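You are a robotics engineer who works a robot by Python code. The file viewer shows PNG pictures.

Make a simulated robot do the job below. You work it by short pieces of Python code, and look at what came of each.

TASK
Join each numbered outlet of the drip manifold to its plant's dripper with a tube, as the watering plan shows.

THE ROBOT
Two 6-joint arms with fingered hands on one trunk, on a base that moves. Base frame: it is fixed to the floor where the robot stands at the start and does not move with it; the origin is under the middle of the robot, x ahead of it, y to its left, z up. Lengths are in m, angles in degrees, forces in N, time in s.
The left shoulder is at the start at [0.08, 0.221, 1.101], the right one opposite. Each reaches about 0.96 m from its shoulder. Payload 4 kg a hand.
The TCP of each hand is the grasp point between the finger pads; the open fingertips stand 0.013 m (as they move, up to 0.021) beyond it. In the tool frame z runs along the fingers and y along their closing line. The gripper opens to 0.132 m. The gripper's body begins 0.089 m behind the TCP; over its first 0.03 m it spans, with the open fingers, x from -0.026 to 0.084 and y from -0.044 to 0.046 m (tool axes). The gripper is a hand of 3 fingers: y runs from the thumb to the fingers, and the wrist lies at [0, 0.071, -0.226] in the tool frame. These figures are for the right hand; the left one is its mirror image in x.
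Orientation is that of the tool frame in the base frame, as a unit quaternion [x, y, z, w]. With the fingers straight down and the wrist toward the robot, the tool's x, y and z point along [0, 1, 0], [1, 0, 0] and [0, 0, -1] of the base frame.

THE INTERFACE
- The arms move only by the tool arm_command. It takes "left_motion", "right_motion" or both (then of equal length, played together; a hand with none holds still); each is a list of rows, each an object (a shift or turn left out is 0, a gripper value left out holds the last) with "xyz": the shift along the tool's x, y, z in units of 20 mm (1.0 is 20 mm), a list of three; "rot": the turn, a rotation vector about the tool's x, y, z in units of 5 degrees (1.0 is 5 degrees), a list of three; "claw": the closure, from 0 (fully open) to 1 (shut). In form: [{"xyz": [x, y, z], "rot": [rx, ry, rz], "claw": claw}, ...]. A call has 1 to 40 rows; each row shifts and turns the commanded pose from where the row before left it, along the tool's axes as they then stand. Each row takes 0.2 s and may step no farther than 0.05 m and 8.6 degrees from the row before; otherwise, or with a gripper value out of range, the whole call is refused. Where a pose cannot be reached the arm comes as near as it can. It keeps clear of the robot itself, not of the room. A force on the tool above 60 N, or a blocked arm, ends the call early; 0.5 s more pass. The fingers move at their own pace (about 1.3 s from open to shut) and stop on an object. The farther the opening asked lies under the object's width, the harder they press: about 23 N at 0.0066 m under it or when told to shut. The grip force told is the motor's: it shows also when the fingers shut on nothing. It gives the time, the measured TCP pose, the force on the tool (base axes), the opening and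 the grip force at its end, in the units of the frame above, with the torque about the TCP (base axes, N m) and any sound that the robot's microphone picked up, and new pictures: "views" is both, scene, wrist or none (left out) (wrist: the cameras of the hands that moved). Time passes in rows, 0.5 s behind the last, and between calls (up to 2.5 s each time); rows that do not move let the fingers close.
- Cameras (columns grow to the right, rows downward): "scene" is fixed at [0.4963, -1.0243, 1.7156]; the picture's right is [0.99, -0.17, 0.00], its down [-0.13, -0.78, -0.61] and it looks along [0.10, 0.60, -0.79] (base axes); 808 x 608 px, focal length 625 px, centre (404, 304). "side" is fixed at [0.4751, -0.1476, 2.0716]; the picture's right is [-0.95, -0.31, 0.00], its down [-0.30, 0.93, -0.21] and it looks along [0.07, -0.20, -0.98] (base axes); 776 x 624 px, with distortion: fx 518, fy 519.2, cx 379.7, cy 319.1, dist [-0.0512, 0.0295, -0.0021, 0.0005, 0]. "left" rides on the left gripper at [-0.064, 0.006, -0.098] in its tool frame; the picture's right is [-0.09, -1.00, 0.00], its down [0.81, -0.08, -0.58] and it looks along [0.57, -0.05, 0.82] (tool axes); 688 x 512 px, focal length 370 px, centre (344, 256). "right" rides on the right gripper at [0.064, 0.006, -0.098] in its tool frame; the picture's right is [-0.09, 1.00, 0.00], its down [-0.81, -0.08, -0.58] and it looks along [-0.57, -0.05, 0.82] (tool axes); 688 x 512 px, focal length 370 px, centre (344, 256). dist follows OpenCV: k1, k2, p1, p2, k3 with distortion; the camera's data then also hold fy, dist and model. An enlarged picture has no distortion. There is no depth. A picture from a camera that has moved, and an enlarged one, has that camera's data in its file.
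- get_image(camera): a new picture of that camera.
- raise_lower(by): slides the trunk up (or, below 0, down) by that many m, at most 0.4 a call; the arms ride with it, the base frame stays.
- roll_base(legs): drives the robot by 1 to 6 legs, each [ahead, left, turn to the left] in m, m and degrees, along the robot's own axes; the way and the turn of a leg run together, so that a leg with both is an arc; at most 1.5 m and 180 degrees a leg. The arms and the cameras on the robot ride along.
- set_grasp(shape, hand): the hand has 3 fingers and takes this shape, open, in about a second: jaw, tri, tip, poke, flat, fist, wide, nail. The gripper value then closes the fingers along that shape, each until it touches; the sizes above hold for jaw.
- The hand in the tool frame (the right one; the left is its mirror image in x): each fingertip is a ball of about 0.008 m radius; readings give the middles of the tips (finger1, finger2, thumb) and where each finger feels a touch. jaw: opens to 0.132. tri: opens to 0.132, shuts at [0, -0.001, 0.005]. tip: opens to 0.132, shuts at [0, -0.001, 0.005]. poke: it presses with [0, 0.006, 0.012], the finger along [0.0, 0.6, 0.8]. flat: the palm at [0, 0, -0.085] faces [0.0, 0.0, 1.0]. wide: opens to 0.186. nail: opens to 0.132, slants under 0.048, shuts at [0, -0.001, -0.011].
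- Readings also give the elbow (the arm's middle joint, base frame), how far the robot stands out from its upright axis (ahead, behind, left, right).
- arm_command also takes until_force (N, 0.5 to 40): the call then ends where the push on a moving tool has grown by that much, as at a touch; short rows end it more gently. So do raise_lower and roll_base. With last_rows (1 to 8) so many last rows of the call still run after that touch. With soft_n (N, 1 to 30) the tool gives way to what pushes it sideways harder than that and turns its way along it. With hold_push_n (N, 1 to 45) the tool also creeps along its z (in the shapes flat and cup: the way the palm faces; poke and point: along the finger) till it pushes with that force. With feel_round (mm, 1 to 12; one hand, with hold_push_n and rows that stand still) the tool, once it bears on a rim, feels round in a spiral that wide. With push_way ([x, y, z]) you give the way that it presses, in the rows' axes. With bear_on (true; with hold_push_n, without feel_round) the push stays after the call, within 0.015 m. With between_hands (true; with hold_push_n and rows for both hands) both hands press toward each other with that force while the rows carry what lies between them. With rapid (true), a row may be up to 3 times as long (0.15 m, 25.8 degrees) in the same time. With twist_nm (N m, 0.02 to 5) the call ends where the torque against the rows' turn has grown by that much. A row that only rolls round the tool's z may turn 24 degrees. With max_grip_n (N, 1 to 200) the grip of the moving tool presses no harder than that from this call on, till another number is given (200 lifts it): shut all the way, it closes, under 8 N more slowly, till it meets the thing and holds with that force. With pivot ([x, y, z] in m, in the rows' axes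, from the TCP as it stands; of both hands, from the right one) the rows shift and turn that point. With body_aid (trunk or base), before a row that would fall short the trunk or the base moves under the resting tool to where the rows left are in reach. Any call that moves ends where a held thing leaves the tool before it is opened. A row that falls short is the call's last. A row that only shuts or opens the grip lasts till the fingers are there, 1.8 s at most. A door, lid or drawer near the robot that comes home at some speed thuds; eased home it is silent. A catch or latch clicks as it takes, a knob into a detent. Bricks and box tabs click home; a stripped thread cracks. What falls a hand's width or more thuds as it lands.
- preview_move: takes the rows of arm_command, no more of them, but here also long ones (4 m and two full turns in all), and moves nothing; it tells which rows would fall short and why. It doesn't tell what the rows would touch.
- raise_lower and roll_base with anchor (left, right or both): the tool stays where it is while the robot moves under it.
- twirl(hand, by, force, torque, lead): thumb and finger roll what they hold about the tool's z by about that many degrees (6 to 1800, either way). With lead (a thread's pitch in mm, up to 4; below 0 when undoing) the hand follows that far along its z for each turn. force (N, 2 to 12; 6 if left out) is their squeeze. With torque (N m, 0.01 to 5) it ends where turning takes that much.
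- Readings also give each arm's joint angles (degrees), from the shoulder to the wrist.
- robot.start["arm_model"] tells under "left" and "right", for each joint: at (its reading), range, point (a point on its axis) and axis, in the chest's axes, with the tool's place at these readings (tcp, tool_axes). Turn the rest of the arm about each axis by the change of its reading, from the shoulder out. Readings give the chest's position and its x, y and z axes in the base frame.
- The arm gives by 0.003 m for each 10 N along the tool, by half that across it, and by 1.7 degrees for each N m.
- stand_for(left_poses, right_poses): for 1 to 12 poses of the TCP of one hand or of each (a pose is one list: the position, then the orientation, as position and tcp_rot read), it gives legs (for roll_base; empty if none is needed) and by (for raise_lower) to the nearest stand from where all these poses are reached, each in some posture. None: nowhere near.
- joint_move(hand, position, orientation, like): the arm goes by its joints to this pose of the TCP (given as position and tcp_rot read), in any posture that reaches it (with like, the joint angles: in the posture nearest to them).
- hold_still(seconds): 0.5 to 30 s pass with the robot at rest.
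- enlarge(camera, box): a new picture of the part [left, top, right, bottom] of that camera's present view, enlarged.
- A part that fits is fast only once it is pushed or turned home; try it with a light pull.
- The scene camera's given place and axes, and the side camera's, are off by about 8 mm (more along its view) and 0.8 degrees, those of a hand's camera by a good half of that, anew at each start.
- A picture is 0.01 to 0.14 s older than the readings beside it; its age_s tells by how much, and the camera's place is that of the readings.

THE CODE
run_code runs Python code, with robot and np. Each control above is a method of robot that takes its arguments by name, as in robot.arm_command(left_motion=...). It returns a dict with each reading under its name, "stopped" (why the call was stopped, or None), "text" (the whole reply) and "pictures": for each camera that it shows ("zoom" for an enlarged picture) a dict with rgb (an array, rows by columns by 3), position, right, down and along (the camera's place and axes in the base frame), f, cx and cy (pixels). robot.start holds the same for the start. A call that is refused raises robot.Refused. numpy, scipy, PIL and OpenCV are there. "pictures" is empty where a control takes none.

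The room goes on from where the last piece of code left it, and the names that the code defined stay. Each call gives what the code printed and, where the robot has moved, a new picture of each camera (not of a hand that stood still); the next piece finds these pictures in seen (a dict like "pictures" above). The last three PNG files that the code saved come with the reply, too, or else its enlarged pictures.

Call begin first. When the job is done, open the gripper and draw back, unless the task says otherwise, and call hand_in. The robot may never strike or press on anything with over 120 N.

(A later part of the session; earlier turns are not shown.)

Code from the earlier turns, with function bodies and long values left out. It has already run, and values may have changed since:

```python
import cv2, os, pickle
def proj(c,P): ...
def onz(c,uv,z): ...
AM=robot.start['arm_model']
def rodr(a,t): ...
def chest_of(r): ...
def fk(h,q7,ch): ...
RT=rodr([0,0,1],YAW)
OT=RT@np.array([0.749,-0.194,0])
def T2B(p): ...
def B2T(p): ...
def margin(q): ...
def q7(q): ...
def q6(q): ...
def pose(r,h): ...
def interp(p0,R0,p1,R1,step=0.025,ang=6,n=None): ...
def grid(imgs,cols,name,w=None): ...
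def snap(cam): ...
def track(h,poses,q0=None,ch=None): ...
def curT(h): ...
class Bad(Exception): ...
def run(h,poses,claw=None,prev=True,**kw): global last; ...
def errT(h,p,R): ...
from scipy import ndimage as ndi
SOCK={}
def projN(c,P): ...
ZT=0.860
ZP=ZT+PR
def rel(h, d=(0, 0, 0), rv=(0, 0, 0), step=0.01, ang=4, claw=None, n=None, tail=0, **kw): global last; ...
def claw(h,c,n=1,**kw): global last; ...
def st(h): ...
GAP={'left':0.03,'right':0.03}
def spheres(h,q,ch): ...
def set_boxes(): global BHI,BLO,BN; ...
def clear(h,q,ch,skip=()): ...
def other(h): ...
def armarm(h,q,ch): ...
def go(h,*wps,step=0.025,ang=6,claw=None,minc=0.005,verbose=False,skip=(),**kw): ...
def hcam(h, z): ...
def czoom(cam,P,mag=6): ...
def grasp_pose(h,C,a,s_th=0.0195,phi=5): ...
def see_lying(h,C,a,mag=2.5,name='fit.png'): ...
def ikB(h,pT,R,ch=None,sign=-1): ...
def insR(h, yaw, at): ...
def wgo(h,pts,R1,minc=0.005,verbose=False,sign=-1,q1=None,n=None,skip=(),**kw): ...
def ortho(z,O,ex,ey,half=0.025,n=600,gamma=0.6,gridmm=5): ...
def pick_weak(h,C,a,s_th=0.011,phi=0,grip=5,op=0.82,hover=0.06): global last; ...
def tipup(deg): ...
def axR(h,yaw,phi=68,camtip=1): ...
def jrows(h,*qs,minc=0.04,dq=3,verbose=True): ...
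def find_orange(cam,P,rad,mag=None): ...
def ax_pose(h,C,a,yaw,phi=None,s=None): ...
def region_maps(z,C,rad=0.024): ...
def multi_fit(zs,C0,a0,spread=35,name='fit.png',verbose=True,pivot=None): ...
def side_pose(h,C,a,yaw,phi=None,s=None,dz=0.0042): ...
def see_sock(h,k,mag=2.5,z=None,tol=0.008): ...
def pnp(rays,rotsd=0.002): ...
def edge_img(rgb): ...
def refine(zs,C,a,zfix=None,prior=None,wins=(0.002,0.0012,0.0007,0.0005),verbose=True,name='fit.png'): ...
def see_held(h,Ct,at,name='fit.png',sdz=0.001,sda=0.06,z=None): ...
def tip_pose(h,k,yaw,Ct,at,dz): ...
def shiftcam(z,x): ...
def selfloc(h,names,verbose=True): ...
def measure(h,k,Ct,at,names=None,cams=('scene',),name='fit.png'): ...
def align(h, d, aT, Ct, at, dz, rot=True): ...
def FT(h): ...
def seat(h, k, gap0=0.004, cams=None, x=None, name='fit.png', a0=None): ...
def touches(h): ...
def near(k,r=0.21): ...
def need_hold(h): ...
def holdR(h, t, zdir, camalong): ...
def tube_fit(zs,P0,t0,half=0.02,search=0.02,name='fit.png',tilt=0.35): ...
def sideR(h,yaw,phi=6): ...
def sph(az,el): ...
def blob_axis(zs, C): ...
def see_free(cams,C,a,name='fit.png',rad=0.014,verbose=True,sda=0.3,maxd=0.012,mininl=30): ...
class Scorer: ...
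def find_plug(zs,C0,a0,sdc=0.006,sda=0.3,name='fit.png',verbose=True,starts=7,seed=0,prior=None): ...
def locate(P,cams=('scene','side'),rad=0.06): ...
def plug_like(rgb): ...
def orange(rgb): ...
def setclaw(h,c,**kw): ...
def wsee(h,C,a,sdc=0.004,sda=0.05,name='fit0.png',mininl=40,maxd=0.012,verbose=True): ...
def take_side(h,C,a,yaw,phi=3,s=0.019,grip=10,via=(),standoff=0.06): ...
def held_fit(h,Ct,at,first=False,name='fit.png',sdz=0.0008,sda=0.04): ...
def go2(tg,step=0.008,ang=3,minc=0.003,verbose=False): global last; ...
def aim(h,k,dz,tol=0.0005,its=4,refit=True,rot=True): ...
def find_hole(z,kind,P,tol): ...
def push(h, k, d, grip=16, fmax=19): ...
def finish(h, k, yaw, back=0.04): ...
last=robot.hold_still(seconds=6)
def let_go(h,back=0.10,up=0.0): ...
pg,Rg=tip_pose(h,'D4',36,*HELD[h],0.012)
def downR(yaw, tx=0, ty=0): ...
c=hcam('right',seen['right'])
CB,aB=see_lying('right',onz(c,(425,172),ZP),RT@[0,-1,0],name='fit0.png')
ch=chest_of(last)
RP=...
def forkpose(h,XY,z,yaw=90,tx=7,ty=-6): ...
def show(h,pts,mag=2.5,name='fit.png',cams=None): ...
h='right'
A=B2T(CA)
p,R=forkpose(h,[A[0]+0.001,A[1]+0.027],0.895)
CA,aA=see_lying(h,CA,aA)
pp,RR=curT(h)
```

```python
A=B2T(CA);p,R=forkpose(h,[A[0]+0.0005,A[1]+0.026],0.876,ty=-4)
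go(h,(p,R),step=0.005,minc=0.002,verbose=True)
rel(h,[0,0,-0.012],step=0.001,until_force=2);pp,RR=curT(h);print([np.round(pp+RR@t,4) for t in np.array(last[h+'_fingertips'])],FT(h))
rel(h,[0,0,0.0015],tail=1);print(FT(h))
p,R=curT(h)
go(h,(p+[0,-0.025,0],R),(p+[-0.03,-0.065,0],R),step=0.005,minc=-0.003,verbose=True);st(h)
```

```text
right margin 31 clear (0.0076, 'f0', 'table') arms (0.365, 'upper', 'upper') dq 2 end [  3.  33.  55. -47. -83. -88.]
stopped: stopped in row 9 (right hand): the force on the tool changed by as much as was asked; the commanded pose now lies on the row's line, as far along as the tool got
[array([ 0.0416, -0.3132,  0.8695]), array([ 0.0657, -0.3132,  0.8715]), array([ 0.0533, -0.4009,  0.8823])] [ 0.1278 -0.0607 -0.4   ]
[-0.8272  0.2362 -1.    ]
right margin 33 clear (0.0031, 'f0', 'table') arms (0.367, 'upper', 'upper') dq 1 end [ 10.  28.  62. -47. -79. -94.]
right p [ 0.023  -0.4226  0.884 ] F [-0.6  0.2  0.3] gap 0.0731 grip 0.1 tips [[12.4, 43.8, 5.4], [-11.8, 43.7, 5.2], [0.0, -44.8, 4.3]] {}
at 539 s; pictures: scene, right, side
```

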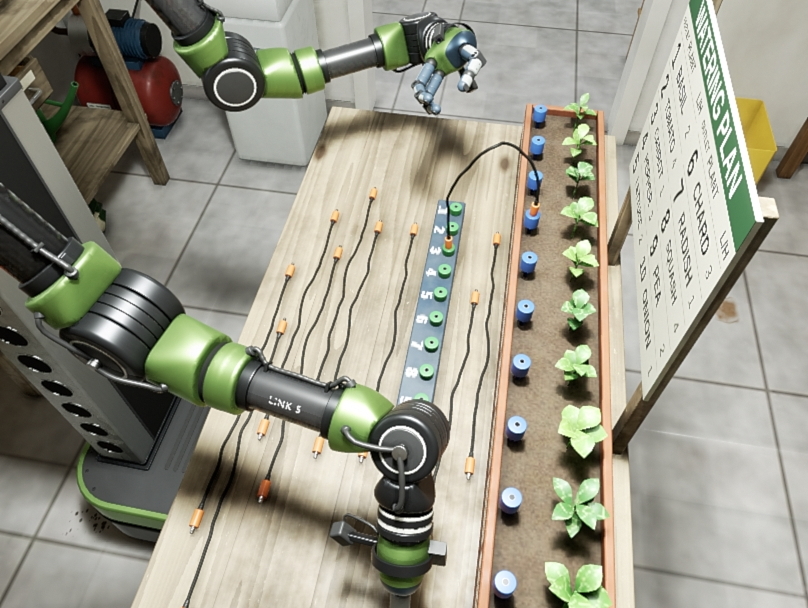

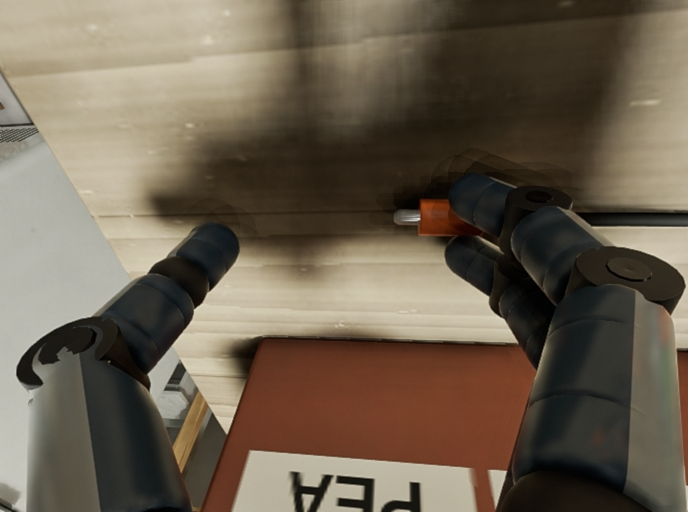

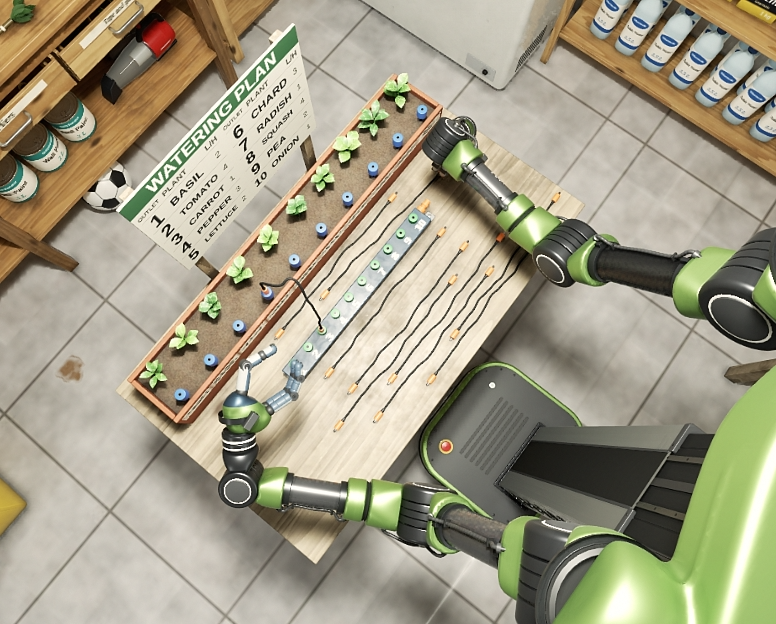

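```python
p,R=curT(h)
go(h,(p+[-0.006,-0.045,0],R),(p+[-0.006,-0.037,0.002],R),step=0.006,minc=-0.003)
p,R=curT(h);go(h,(p+[0,0.003,0.02],R),(p+[0,0.01,0.07],R),step=0.008,minc=-0.003)
m=(np.array(last[h+'_fingertips'])[:2]).mean(0);C0=p+R@m+[0,-0.027,0];C0[2]=ZP
CA,aA=see_lying(h,T2B(C0),RT@[0,-1,0])
pg,Rg=grasp_pose(h,CA,-aA,0.011,0);print(pg,np.round(Rg,2))
for dz in (0,0.1,0.2):
    q=ikB(h,pg+[0,0,dz],Rg);print(np.round(q),margin(q),clear(h,q,chest_of(last)))
```

```text
Traceback (most recent call last):
  File "code89", line 5, in <module>
    CA,aA=see_lying(h,T2B(C0),RT@[0,-1,0])
          ~~~~~~~~~^^^^^^^^^^^^^^^^^^^^^^^
  File "code29", line 3, in see_lying
    z=czoom(h,C,mag);C1,a1=fit_plug([z],C,a,zfix=ZP,name=None,verbose=False,rad=0.014);return refine([z],C1,a1,zfix=ZP,name=name)
                           ~~~~~~~~^^^^^^^^^^^^^^^^^^^^^^^^^^^^^^^^^^^^^^^^^^^^^^^^^^^
  File "code20", line 36, in fit_plug
    if not data: raise Bad('plug not seen')
                 ^^^^^^^^^^^^^^^^^^^^^^^^^^
Bad: plug not seen
at 544 s; pictures: scene, right, side, 975_zoom.png
```

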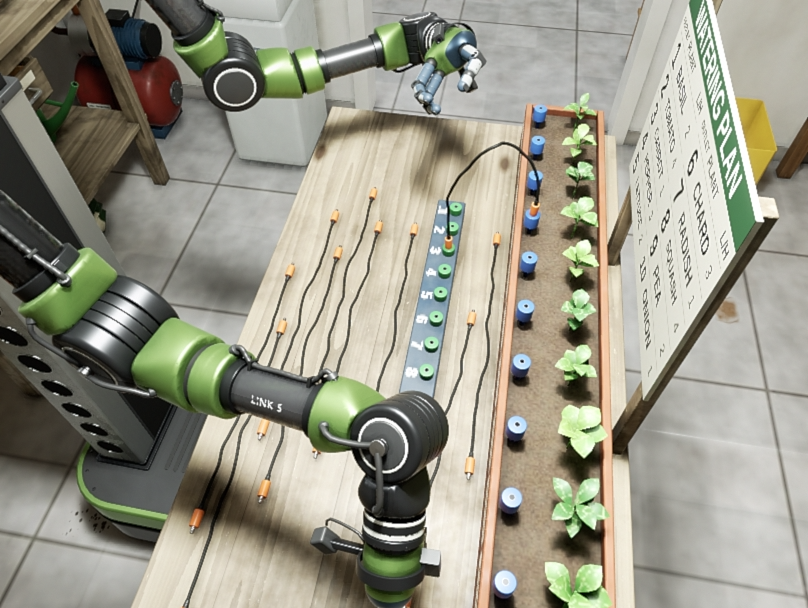

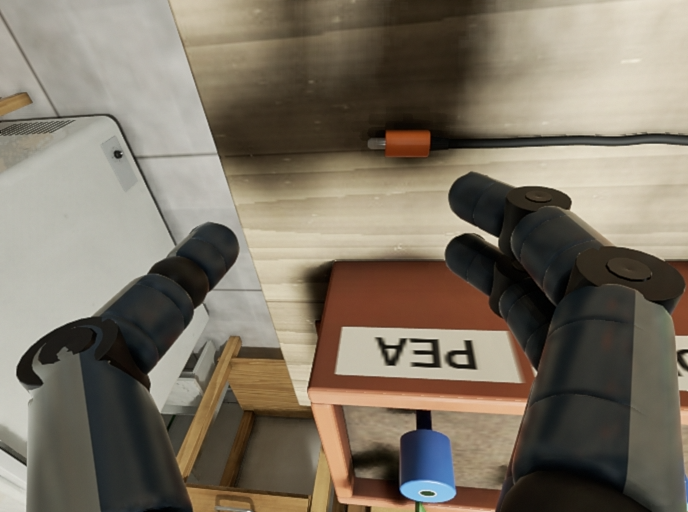

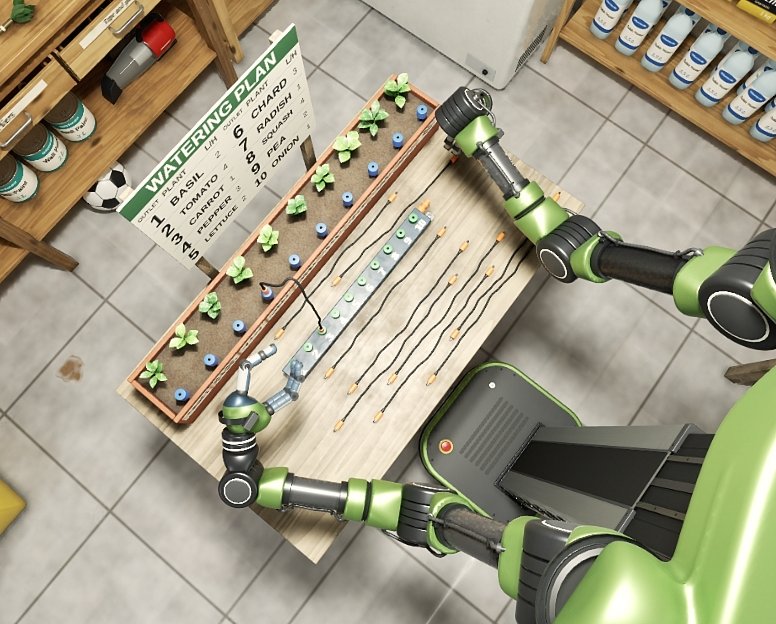

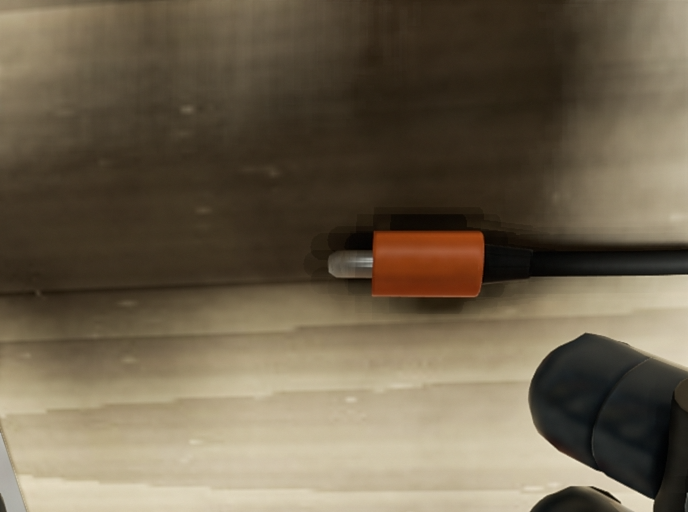

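```python
def find_lying(h,C0,a0,rad=0.04,name='fit.png'):
    z,bl=find_orange(h,C0,rad)
    if not bl: raise Bad('no blob')
    Cs=[onz(z,b,ZP) for b in bl];C=min(Cs,key=lambda c:np.linalg.norm(c-C0))
    return see_lying(h,C,a0,name=name)
CA,aA=find_lying(h,T2B(C0),RT@[0,-1,0])
pg,Rg=grasp_pose(h,CA,-aA,0.011,0);print(pg,np.round(Rg,2))
for dz in (0,0.1,0.2):
    q=ikB(h,pg+[0,0,dz],Rg);print(np.round(q),margin(q),clear(h,q,chest_of(last)))
```

```text
refined C [ 0.0193 -0.4279  0.8665] a [-0.05  -0.999 -0.   ] inl [52]
[ 0.0188 -0.4279  0.873 ] [[-0.05 -1.    0.  ]
 [-1.    0.05  0.  ]
 [-0.    0.   -1.  ]]
[ 22.  23.  70.  15. -55. 156.] 16.142794284669918 (-0.003, 't2', 'planter')
[ 22.  24.  85.  13. -71. 160.] 11.71954603985975 (0.0207, 't0', 'planter')
[ 22.  30.  94.  13. -85. 164.] 8.425765966944226 (0.0858, 't0', 'D10')
at 544 s; pictures: fit.png
```

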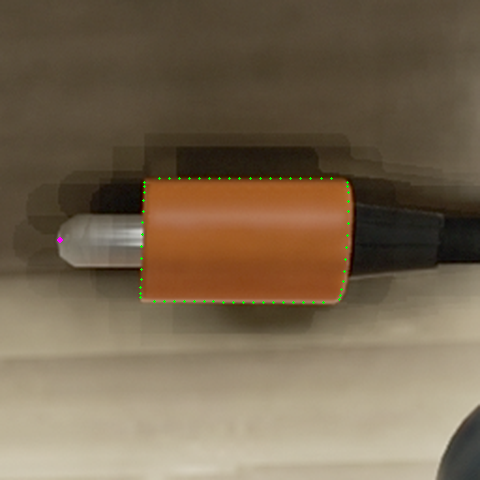

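```python
def pick2(h,C,a,camtip=True,grip=5,op=0.82,hover=0.06):
    global last
    if abs(last[h+'_finger_gap']-0.132*(1-op))>0.004: claw(h,op,max_grip_n=200)
    GAP[h]=0.132*(1-op)
    def gp(C,a):
        pg,Rg=grasp_pose(h,C,-a if camtip else a,0.011,0);pg[2]+=0.002;return pg,Rg
    pg,Rg=gp(C,a)
    go(h,(pg+[0,0,hover],Rg),step=0.015)
    C,a=find_lying(h,C,a,rad=0.02);pg,Rg=gp(C,a)
    go(h,(pg+[0,0,0.03],Rg),(pg+[0,0,0.012],Rg),step=0.008,ang=3,minc=0.002)
    C,a=see_lying(h,C,a);pg,Rg=gp(C,a)
    go(h,(pg+[0,0,0.006],Rg),step=0.004,ang=3,minc=0.002)
    C,a=see_lying(h,C,a);pg,Rg=gp(C,a);e,er=errT(h,pg+[0,0,0.006],Rg);print('err',e,er)
    if np.abs(e[:2]).max()>0.7 or np.abs(er).max()>1.5: rel(h,[-e[0]/1000,-e[1]/1000,-0.002],-er,step=0.003)
    rel(h,[0,0,-0.012],step=0.001,until_force=3)
    last=robot.arm_command(**{h+'_motion':[{'claw':1.0}]+[{}]*3},max_grip_n=grip,hold_push_n=3);GAP[h]=0.012;st(h);need_hold(h)
    return C,a
p,R=curT(h);go(h,(p+[-0.07,0.02,0.09],R),step=0.02);setclaw(h,0.82)
wgo(h,[[-0.08,-0.43,1.06],pg+[-0.03,0,0.14]],Rg,verbose=True,minc=0.02)
CA,aA=pick2(h,CA,aA)
```

```text
right margin 11 clear (0.0889, 't0', 'planter') arms (0.361, 'upper', 'upper') dq 5 end [ 23.  22.  95.  14. -79. 161.]
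refined C [ 0.0193 -0.4277  0.8665] a [-0.063 -0.998  0.   ] inl [53]
refined C [ 0.0199 -0.4277  0.8665] a [-0.052 -0.999  0.   ] inl [61]
refined C [ 0.0197 -0.428   0.8665] a [-0.048 -0.999 -0.   ] inl [60]
err [-0.4  0.6 -0.6] [0.   0.   0.05]
stopped: stopped in row 9 (right hand): the force on the tool changed by as much as was asked; the commanded pose now lies on the row's line, as far along as the tool got
right p [ 0.0192 -0.4269  0.8746] F [ 0.2 -1.1  2.7] gap 0.0083 grip 5.4 tips [[12.5, 11.9, 3.8], [-12.0, 12.9, 4.7], [0.2, -13.0, 4.1]] {'right_touch': [[0.0108, 0.0081, 0.0104], [-0.0111, 0.0063, 0.006], [-0.0002, -0.0083, 0.0067]]}
at 569 s; pictures: scene, right, side, fit.png
```

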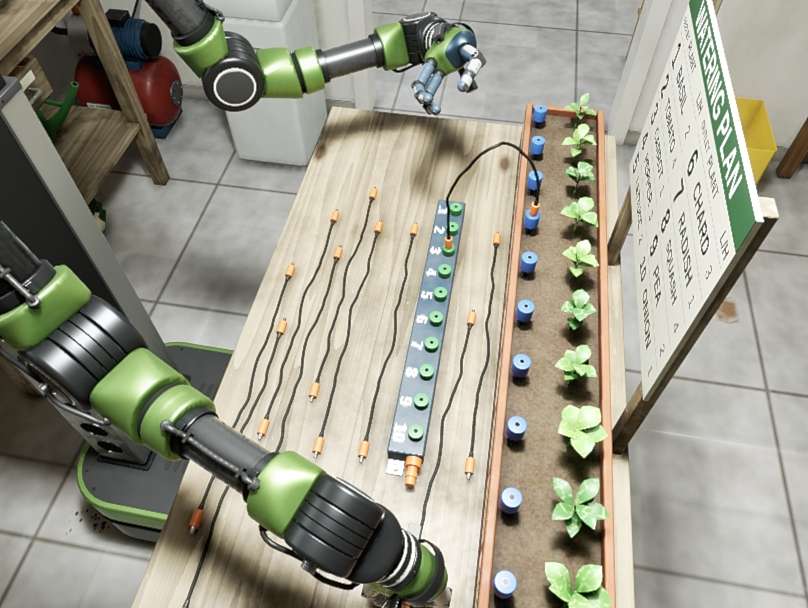

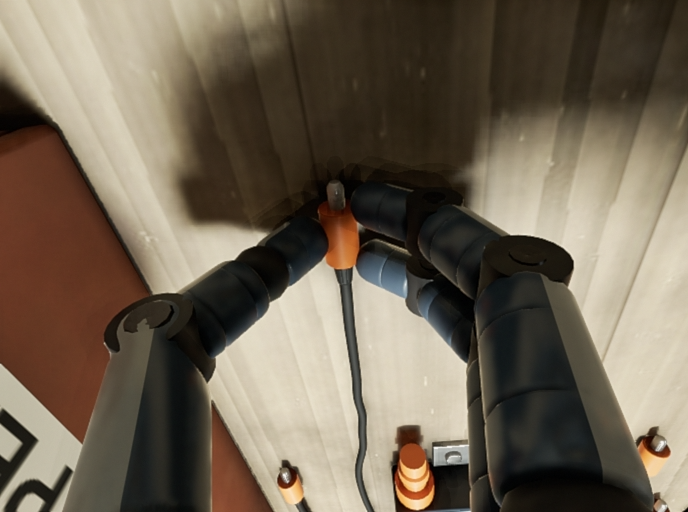

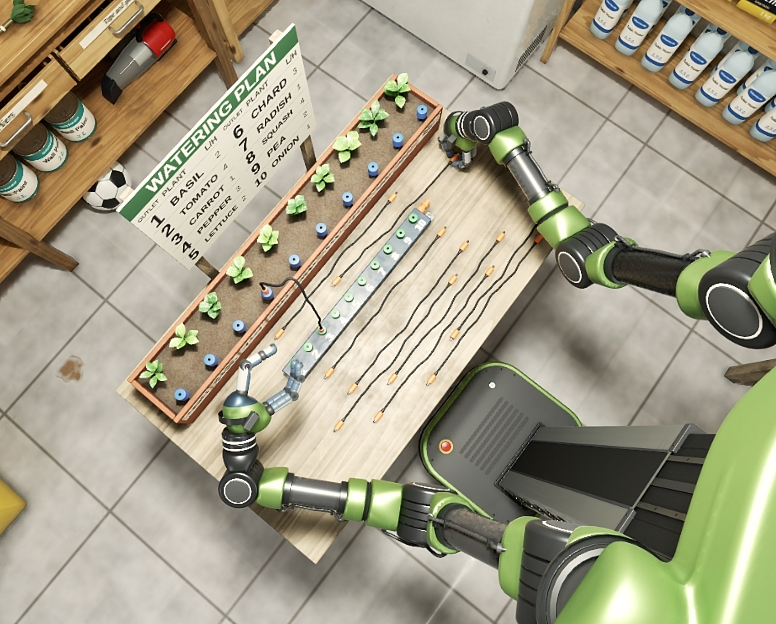

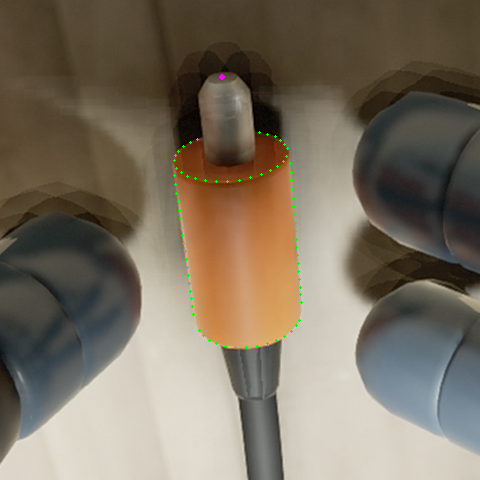

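```python
p,R=curT(h)
go(h,(p+[0,0,0.02],R),step=0.004,minc=-0.005);st(h);need_hold(h)
R2=rodr(R[:,1],np.radians(-12))@R;print(np.round(R2[:,0],2))
go(h,(p+[-0.01,0.015,0.15],R2),step=0.008,ang=2);st(h)
def ringR(h,u,zd,camlong=True):
    # u: tube direction toward the long leg; zd: wanted finger direction
    return holdR(h,u,zd,camlong)
ch=chest_of(last)
for lean in (20,35,50,65):
    for sl in (0,20,35):
        u=np.array([0.1,np.cos(np.radians(sl)),-np.sin(np.radians(sl))]);Rq=ringR('left',u,[np.sin(np.radians(lean)),0,-np.cos(np.radians(lean))])
        q=ikB('left',[0.04,-0.28,0.93],Rq)
        print(lean,sl,None if q is None else (np.round(q),round(margin(q)),clear('left',q,ch),armarm('left',q,ch)))
```

```text
right p [ 0.0187 -0.4267  0.8929] F [-0.2 -0.8  1.2] gap 0.008 grip 5.0 tips [[12.1, 11.7, 6.0], [-12.0, 12.9, 4.7], [0.2, -13.0, 4.1]] {'right_touch': [[0.0097, 0.0057, 0.0067], [-0.0113, 0.0065, 0.0067], [-0.0005, -0.0074, 0.0058]]}
[-0.05 -0.98 -0.21]
right p [ 0.0086 -0.4112  1.0242] F [0.3 0.  0.2] gap 0.0076 grip 4.6 tips [[12.1, 11.7, 6.0], [-12.4, 11.7, 6.2], [0.2, -13.0, 4.1]] {'right_touch': [[0.0111, 0.0057, 0.0069], [-0.011, 0.0059, 0.0066], [-0.0002, -0.007, 0.006]]}
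20 0 None
20 20 (array([-44.,  40.,  43., -51., -33., -99.]), 41, (0.0102, 't1', 'planter'), (0.11, 'wrist', 'fore1'))
20 35 (array([-41.,  33.,  49., -53., -23., -84.]), 47, (0.0106, 't1', 'planter'), (0.127, 'f1', 'f0'))
35 0 (array([-50.,  52.,  15., -93., -44., -71.]), 13, (0.0155, 'f0', 'manif'), (0.049, 'wrist', 'fore1'))
35 20 (array([-48.,  36.,  41., -87., -37., -64.]), 39, (0.0138, 'f0', 'inlet'), (0.089, 'wrist', 'fore1'))
35 35 (array([ -46.,   33.,   42., -100.,  -36.,  -38.]), 40, (0.0112, 'f0', 'inlet'), (0.112, 'wrist', 'fore1'))
50 0 None
50 20 None
50 35 None
65 0 None
65 20 None
65 35 None
at 574 s; pictures: scene, right, side
```

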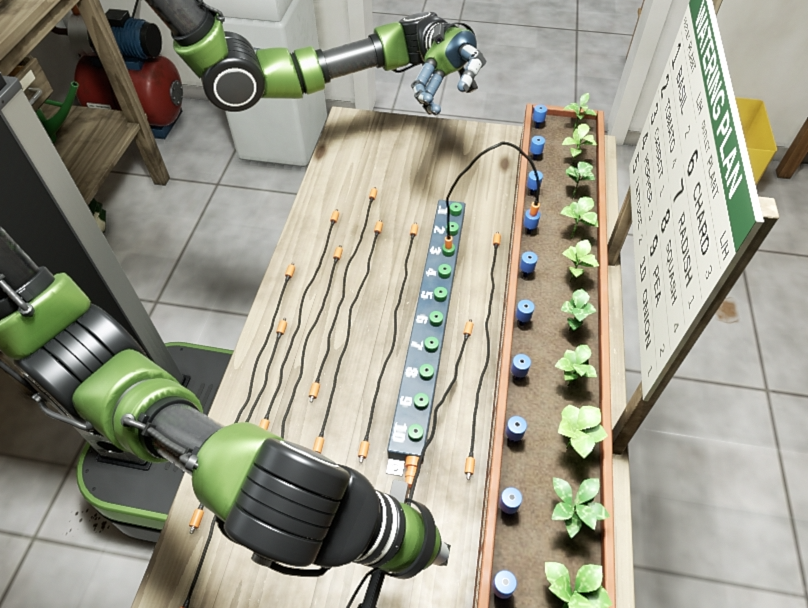

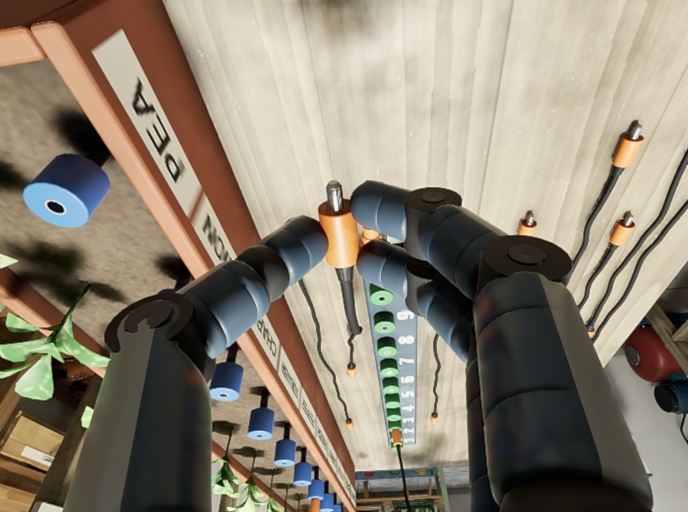

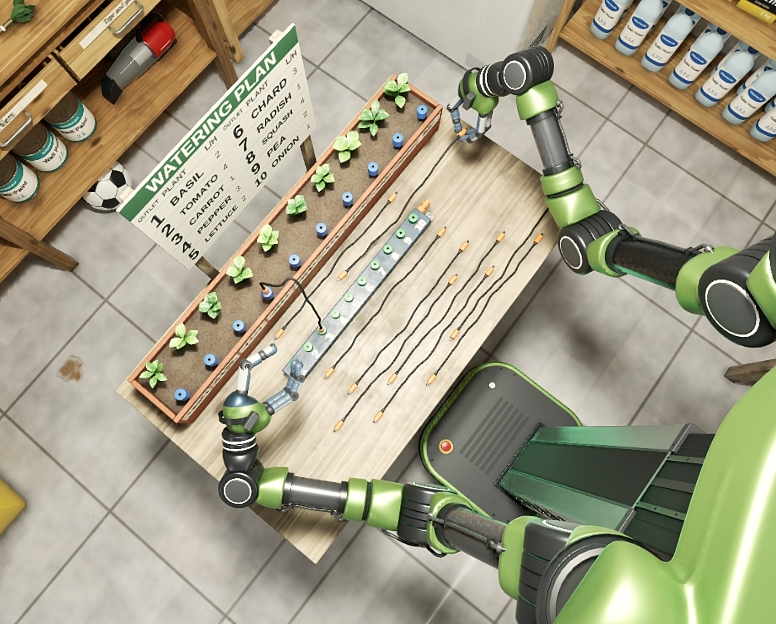

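```python
def ridge(z,P):
    pxm=z['f']/np.linalg.norm(P-z['position']);m=np.asarray(z['rgb']).astype(np.float32).max(2)
    m=cv2.GaussianBlur(m,(0,0),max(0.5,0.0005*pxm));g=np.log(m+25);k=int(0.0047*pxm*2.6)|1
    el=lambda k:cv2.getStructuringElement(cv2.MORPH_ELLIPSE,(k,k))
    r=np.clip(cv2.morphologyEx(g,cv2.MORPH_CLOSE,el(max(k,5)))-g,0,0.7)/0.7/(1+np.exp((m-95)/12))
    r=cv2.dilate(r,el(max(1,int(0.0015*pxm))|1))
    return 0.75*cv2.GaussianBlur(r,(0,0),max(0.6,0.001*pxm))+0.5*cv2.GaussianBlur(r,(0,0),0.003*pxm)
def robot_spheres():
    ch=chest_of(last);S=[spheres(h,q6(last[h+'_joint angles']),ch) for h in AM]
    return np.vstack([s[1] for s in S]),np.r_[S[0][2],S[1][2]]
def occl_map(z,c,r):
    H,W=np.asarray(z['rgb']).shape[:2];D=np.full((H,W),9,np.float32);d=(c-z['position'])@z['along']
    for i in np.argsort(-d):
        if d[i]<r[i]+0.012: continue
        uv=proj(z,c[i])
        if np.abs(uv).max()<5000: cv2.circle(D,(int(uv[0]),int(uv[1])),int(z['f']*r[i]*1.1/d[i]),float(d[i]),-1)
    return D
def trace(zs,P0,t0,L,ds=0.012,beam=900,stiff=1.6,name='fit0.png',end=None,w=None):
    c,r=robot_spheres();mid=P0+np.array(t0)*min(L/2,0.08);M=[(z,ridge(z,mid),occl_map(z,c,r)) for z in zs]
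    def sc(P):
        s=[]
        for z,rg,D in M:
            d=(P-z['position'])@z['along'];uv=projN(z,P)-0.5;H,W=rg.shape
            ok=(d>0.02)&(uv[:,0]>0)&(uv[:,0]<W-1)&(uv[:,1]>0)&(uv[:,1]<H-1);u=np.clip(uv,0,[W-1,H-1])
            ok&=D[u[:,1].astype(int),u[:,0].astype(int)]>d
            s.append(np.where(ok,ndi.map_coordinates(rg,[u[:,1],u[:,0]],order=1),0.3))
        s=np.array(s);return s.sum(0)+0.5*np.sort(s,0)[-min(2,len(s))]
    g=np.array([(0,0)]+[(a*np.cos(b),a*np.sin(b)) for a,n in ((0.11,6),(0.24,10),(0.42,12)) for b in np.arange(n)*2*np.pi/n+a*9])
    rng=np.random.default_rng(0);P=P0+rng.normal(size=(60,3))*0.0012;T=np.tile(np.array(t0)/np.linalg.norm(t0),(60,1));S=np.zeros(60);path=P[:,None];n=int(round(L/ds))
    for i in range(n):
        e=np.where(np.abs(T[:,2:3])<0.9,[0,0,1.],[1.,0,0]);u=np.cross(T,e);u/=np.linalg.norm(u,axis=1)[:,None];v=np.cross(T,u)
        T2=(T[:,None]+g[None,:,:1]*u[:,None]+g[None,:,1:]*v[:,None]).reshape(-1,3);T2/=np.linalg.norm(T2,axis=1)[:,None]
        par=np.repeat(np.arange(len(P)),len(g));P2=P[par]+ds*T2
        S2=S[par]+0.5*(sc(P2)+sc(P2-0.5*ds*T2))-stiff*np.tile((g**2).sum(1),len(P))*2-np.maximum(0,ZT+0.001-P2[:,2])*400
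        if end is not None: S2-=np.maximum(0,np.linalg.norm(P2-end,axis=1)-(n-1-i)*ds-0.008)*150
        o=np.argsort(-S2)[:beam*6];key=np.c_[np.round(P2[o]/0.002),np.round(T2[o]/0.2)].astype(int)
        o=o[np.sort(np.unique(key,axis=0,return_index=True)[1])][:beam]
        P,T,S=P2[o],T2[o],S2[o];path=np.concatenate([path[par[o]],P[:,None]],1)
    best=path[0];ims=[]
    for z in zs:
        im=(255*(np.asarray(z['rgb'])/255.)**0.75).astype(np.uint8).copy()
        for q,d in zip(projN(z,best),(best-z['position'])@z['along']):
            if d>0.02 and np.abs(q).max()<3000: cv2.circle(im,(int(q[0]),int(q[1])),3,(0,255,0),-1)
        ims.append(im)
    if name: grid(ims,len(ims),name,w=w or 600)
    trace.s=sc(best);print('trace score',round(S[0]/n,2))
    return np.array([B2T(p) for p in best])
ARCH={}
def trace_arch(o,d,cams=('scene','side'),extra=(),name='fit0.png'):
    mid=(SOCK[o]+SOCK[d])/2+[0,0,0.08];zs=[czoom(c,mid,2.5 if c not in AM else 1.0) if c not in AM else hcam(c,snap(c)) for c in cams]+list(extra)
    ARCH[o]=trace(zs,SOCK[o]+[0,0,0.031],np.array([0,0,1.]),0.396,end=SOCK[d]+[0,0,0.031],name=name);return ARCH[o]
def archclear(h,q,ch,skip=()):
    n,c,r=spheres(h,q,ch);t=(c-OT)@RT;best=(9,'','')
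    for k,P in ARCH.items():
        if k in skip: continue
        D=np.linalg.norm(t[:,None]-P[None],axis=2)-r[:,None]-0.0025;i,j=np.unravel_index(D.argmin(),D.shape)
        best=min(best,(round(float(D[i,j]),3),n[i],k))
    return best
ARCHMIN=0.008
def checkq(h,qs,minc=0.005,minm=2,verbose=False,skip=(),quiet=False):
    ch=chest_of(last)
    m=min(margin(q) for q in qs);c=min(clear(h,q,ch,skip) for q in qs);aa=min(armarm(h,q,ch) for q in qs);ar=min(archclear(h,q,ch) for q in qs)
    ar0=archclear(h,q6(last[h+'_joint angles']),ch)[0]
    dq=np.abs(np.diff(np.vstack([q6(last[h+'_joint angles']),qs]),axis=0)).max()
    bad=m<minm or c[0]<minc or dq>30 or aa[0]<0.02 or ar[0]<min(ARCHMIN,ar0-0.003)
    msg='%s margin %d clear %s arms %s arch %s dq %d end %s'%(h,round(m),c,aa,ar,round(dq),np.round(qs[-1]))
    if bad: raise Bad(msg)
    if verbose: print(msg)
import time;t_=time.time()
print(np.round(trace_arch('O3','D4')[::2],3));print(time.time()-t_)
```

```text
trace score 2.11
[[-0.007  0.128  0.934]
 [-0.008  0.128  0.958]
 [-0.009  0.128  0.982]
 [-0.011  0.125  1.006]
 [-0.011  0.122  1.029]
 [-0.004  0.12   1.052]
 [ 0.005  0.116  1.074]
 [ 0.016  0.114  1.096]
 [ 0.026  0.109  1.116]
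 [ 0.039  0.106  1.136]
 [ 0.06   0.112  1.147]
 [ 0.079  0.123  1.14 ]
 [ 0.09   0.133  1.12 ]
 [ 0.1    0.143  1.102]
 [ 0.114  0.145  1.082]
 [ 0.122  0.143  1.06 ]
 [ 0.126  0.143  1.036]]
3.2865641117095947
at 574 s; pictures: fit0.png
```

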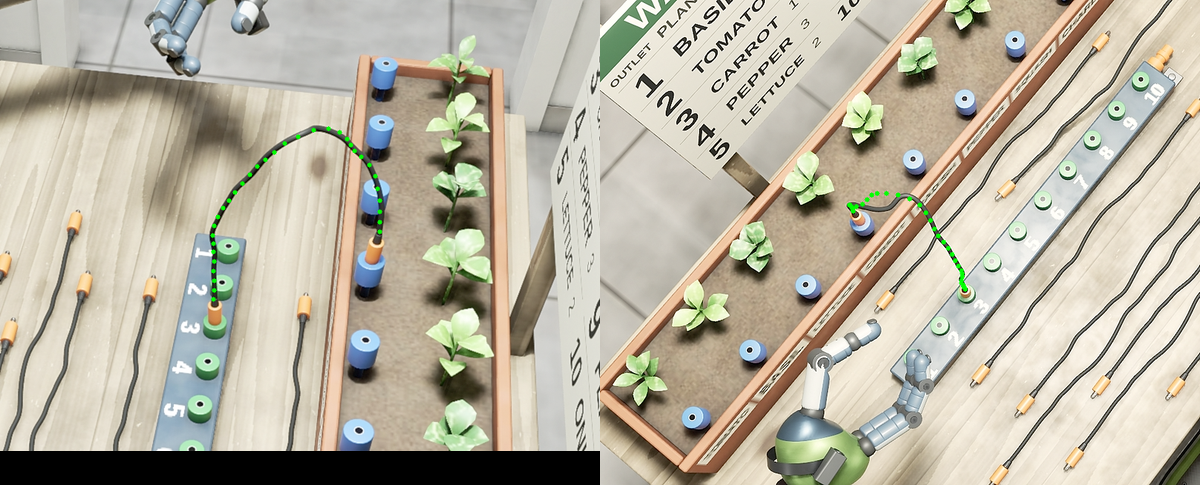

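```python
def held_start(h,camtip=True):
    p,R=pose(last,h);s=(1 if h=='right' else -1)*(1 if camtip else -1)
    return p+R@[-s*0.020,0,0.007],-s*R[:,0]
def along(P,s):
    L=np.r_[0,np.cumsum(np.linalg.norm(np.diff(P,axis=0),axis=1))];f=lambda s:np.array([np.interp(s,L,P[:,k]) for k in range(3)])
    t=f(s+0.024)-f(s-0.024);return f(s),t/np.linalg.norm(t)
P0,t0=held_start('right')
TB=trace([czoom(c,P0+t0*0.15-[0,0,0.06],2.2) for c in ('scene','side')],P0,t0,0.36);print(np.round(TB[::3],3))
Pm,u=along(TB,0.135);print(Pm,u)
Rq=ringR('left',u,[np.sin(np.radians(30)),0,-np.cos(np.radians(30))])
setclaw('left',0.5)
pl=curT('left')[0]
wgo('left',[[-0.13,0.24,1.2],[-0.17,0.08,1.2],[-0.12,-0.12,1.13],Pm-0.08*Rq[:,2]],Rq,verbose=True,minc=0.02)
```

```text
trace score 1.76
[[ 0.008 -0.391  1.021]
 [ 0.01  -0.355  1.019]
 [ 0.013 -0.324  1.002]
 [ 0.015 -0.296  0.98 ]
 [ 0.018 -0.266  0.961]
 [ 0.023 -0.236  0.941]
 [ 0.021 -0.206  0.922]
 [ 0.025 -0.175  0.905]
 [ 0.033 -0.143  0.89 ]
 [ 0.04  -0.11   0.878]
 [ 0.041 -0.076  0.868]]
[ 0.0169 -0.2733  0.9659] [ 0.1242  0.8461 -0.5183]
Traceback (most recent call last):
  File "code94", line 13, in <module>
    wgo('left',[[-0.13,0.24,1.2],[-0.17,0.08,1.2],[-0.12,-0.12,1.13],Pm-0.08*Rq[:,2]],Rq,verbose=True,minc=0.02)
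    ~~~^^^^^^^^^^^^^^^^^^^^^^^^^^^^^^^^^^^^^^^^^^^^^^^^^^^^^^^^^^^^^^^^^^^^^^^^^^^^^^^^^^^^^^^^^^^^^^^^^^^^^^^^^
  File "code34", line 6, in wgo
    ps,qs=wposes(h,q0,q1,[pose(last,h)[0]]+[T2B(p) for p in pts],n=n);checkq(h,qs,minc=minc,verbose=verbose,skip=skip)
                                                                      ~~~~~~^^^^^^^^^^^^^^^^^^^^^^^^^^^^^^^^^^^^^^^^^^
  File "code93", line 67, in checkq
    if bad: raise Bad(msg)
            ^^^^^^^^^^^^^^
Bad: left margin -5 clear (0.0874, 'f0', 'outl') arms (0.097, 'wrist', 'elbow') arch (0.123, 'f0', 'O3') dq 6 end [-46.  16.  87. -50. -40. -98.]
at 575 s; pictures: scene, left, side, fit0.png
```

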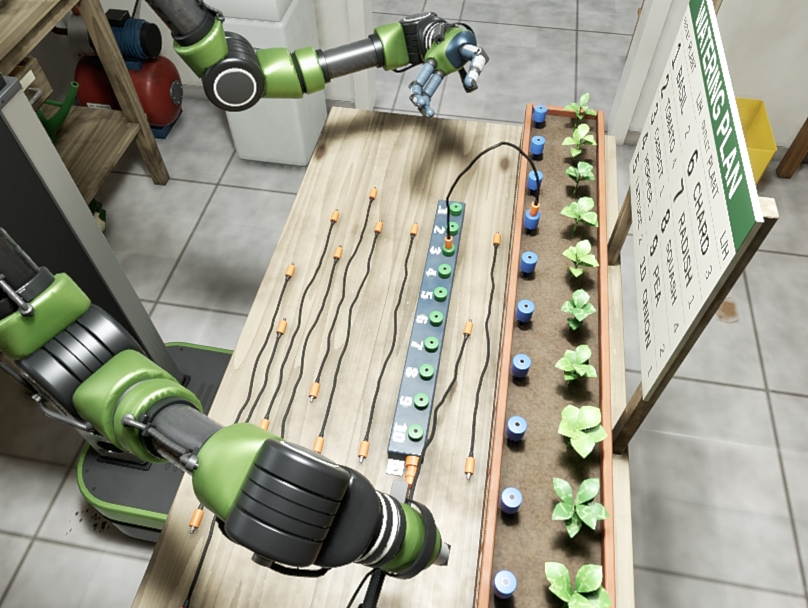

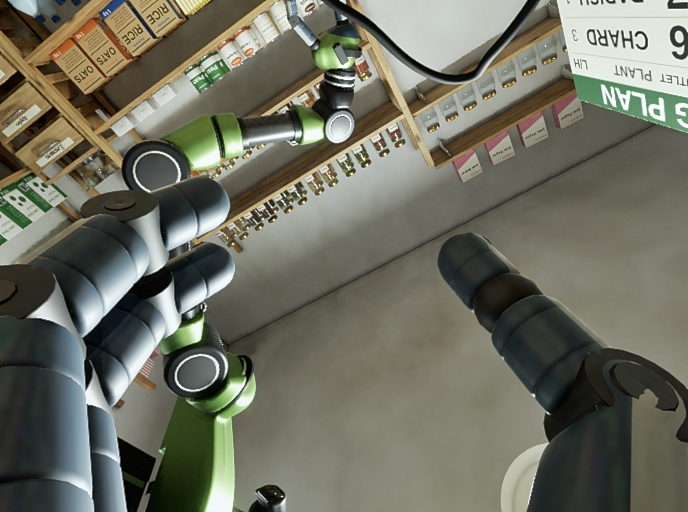

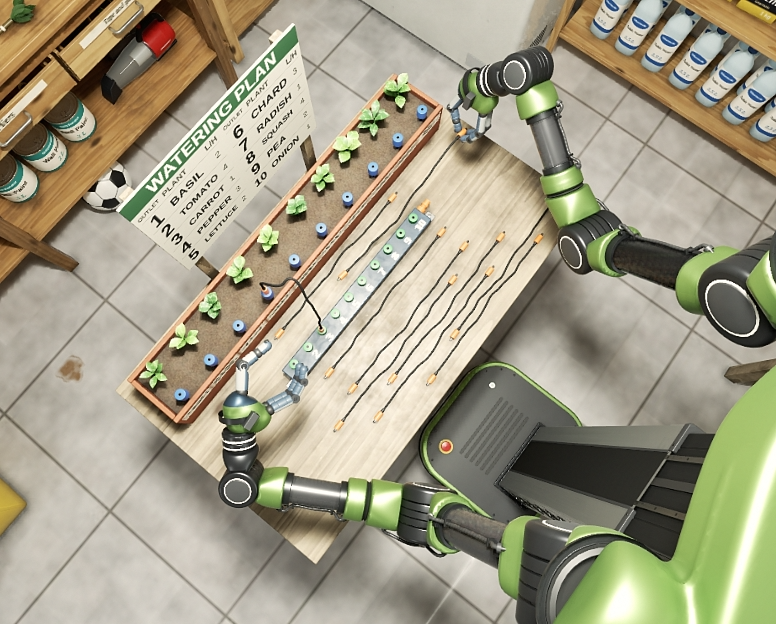

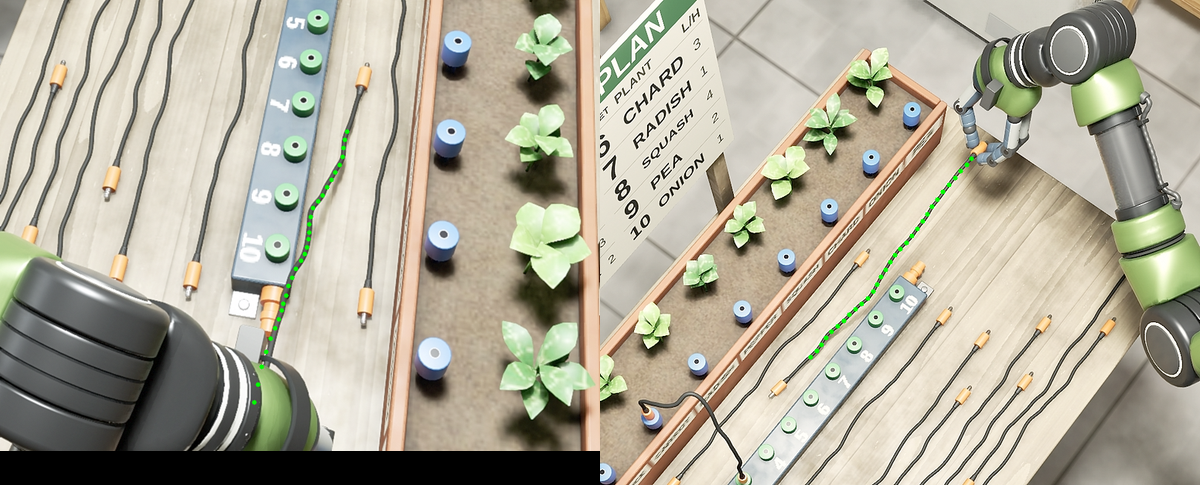

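```python
SOFT={}
def qfree(h,q,ch,oth,soft):
    n,c,r=spheres(h,q,ch);t=(c-OT)@RT
    d=np.maximum(BLO[None]-t[:,None],t[:,None]-BHI[None]);D=(np.linalg.norm(np.maximum(d,0),axis=2)+np.minimum(d.max(2),0)-r[:,None]).min()
    aa=(np.linalg.norm(c[:,None]-oth[0][None],axis=2)-r[:,None]-oth[1][None]).min()
    so=(np.linalg.norm(t[:,None]-soft[None],axis=2)-r[:,None]).min()-0.004
    cb=B2T(ch[0]);hand=np.array([k not in ('upper','elbow') for k in n]);body=(np.hypot(t[hand,0]-cb[0],t[hand,1]-cb[1])-r[hand]).min()-0.19
    return np.array([D,aa,so,body])
def jline(q0,q1,dq=4):
    n=max(1,int(np.ceil(max(np.abs(q1-q0).max()/dq,np.abs(q1-q0).sum()/(dq*2)))));return [q0+(q1-q0)*s for s in np.arange(1,n+1)/n]
def jplan(h,q1,want=(0.035,0.04,0.03,0.03),tries=400,verbose=True,seed=0):
    ch=chest_of(last);q0=track(h,[pose(last,h)])[0];o=other(h);oth=spheres(o,q6(last[o+'_joint angles']),ch)[1:]
    soft=np.vstack(list(ARCH.values())+list(SOFT.values()));want=np.array(want)
    f0,f1=qfree(h,q0,ch,oth,soft),qfree(h,q1,ch,oth,soft);p0,p1=fk(h,q7(q0),ch)[0],fk(h,q7(q1),ch)[0]
    def ok(qa,qb):
        L=jline(qa,qb);L=L[len(L)//2:]+L[:len(L)//2]
        for q in L[::3]+L[1::3]+L[2::3]:
            if margin(q)<min(3,margin(q0),margin(q1))-0.01 or abs(q[4])<min(10,abs(q0[4]),abs(q1[4]))-0.01: return False
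            need=np.minimum(want,np.minimum(f0-0.002+np.abs(q-q0).sum()*0.0003,f1-0.002+np.abs(q-q1).sum()*0.0003))
            if (qfree(h,q,ch,oth,soft)<need).any(): return False
        return True
    if ok(q0,q1): return [q1]
    rng=np.random.default_rng(seed);W=np.array([2,2,1.5,1,1,0.6]);C=[]
    for i in range(tries):
        sd=np.array([12,14,14,12,12,12])*rng.choice([0.6,1,1.8])
        v=[q0+(q1-q0)*s+rng.normal(size=6)*sd for s in (rng.uniform(0.1,0.9,1) if i%2 else (rng.uniform(0,0.35),rng.uniform(0.65,1)))]
        P=[q0]+v+[q1];C.append((sum(np.linalg.norm((b-a)*W) for a,b in zip(P,P[1:])),P))
    for c,P in sorted(C,key=lambda t:t[0]):
        if all(margin(q)>4 and q[4]*q0[4]>0 and (qfree(h,q,ch,oth,soft)>want).all() for q in P[1:-1]) and all(ok(a,b) for a,b in zip(P,P[1:])): return P[1:]
    raise Bad('no joint path; start %s end %s'%(np.round(f0,3),np.round(f1,3)))
def moveto(h,p,R,verbose=True,dq=3.5,**kw):
    q1=ikB(h,p,R)
    if q1 is None or margin(q1)<2: raise Bad('no ik %s'%(None if q1 is None else np.round(q1)))
    V=jplan(h,q1,**kw);q0=track(h,[pose(last,h)])[0];Q=[];ch=chest_of(last)
    for q in V: Q+=jline(q0,q,dq);q0=q
    ps=[fk(h,q7(q),ch)[:2] for q in Q];out=[];pp,RR=pose(last,h)
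    for p_,R_ in ps: out+=interp(pp,RR,p_,R_,0.035,8.0);pp,RR=p_,R_
    if verbose: print(h,'vias',len(V)-1,'rows',len(out),'end',np.round(q1),np.round([B2T(p) for p,_ in ps[::max(1,len(ps)//4)]],2).tolist())
    run(h,out)
    if last['stopped'] or last.get('heard'): raise Bad('%s %s'%(last['stopped'],last.get('heard')))
SOFT['tube']=TB
moveto('left',Pm-0.08*Rq[:,2],Rq)
TB=trace([czoom(c,P0+t0*0.15-[0,0,0.06],2.2) for c in ('scene','side')]+[hcam('left',snap('left'))],P0,t0,0.36);Pm,u=along(TB,0.135);print(Pm,u)
```

```text
left vias 2 rows 86 end [-46.  16.  87. -50. -40. -98.] [[-0.02, 0.24, 1.13], [0.13, 0.44, 1.22], [0.21, 0.26, 1.28], [0.13, -0.11, 1.21], [-0.02, -0.23, 1.03]]
trace score 2.39
[ 0.0163 -0.2725  0.9556] [ 0.1193  0.8506 -0.5121]
at 594 s; pictures: scene, left, side, fit0.png
```

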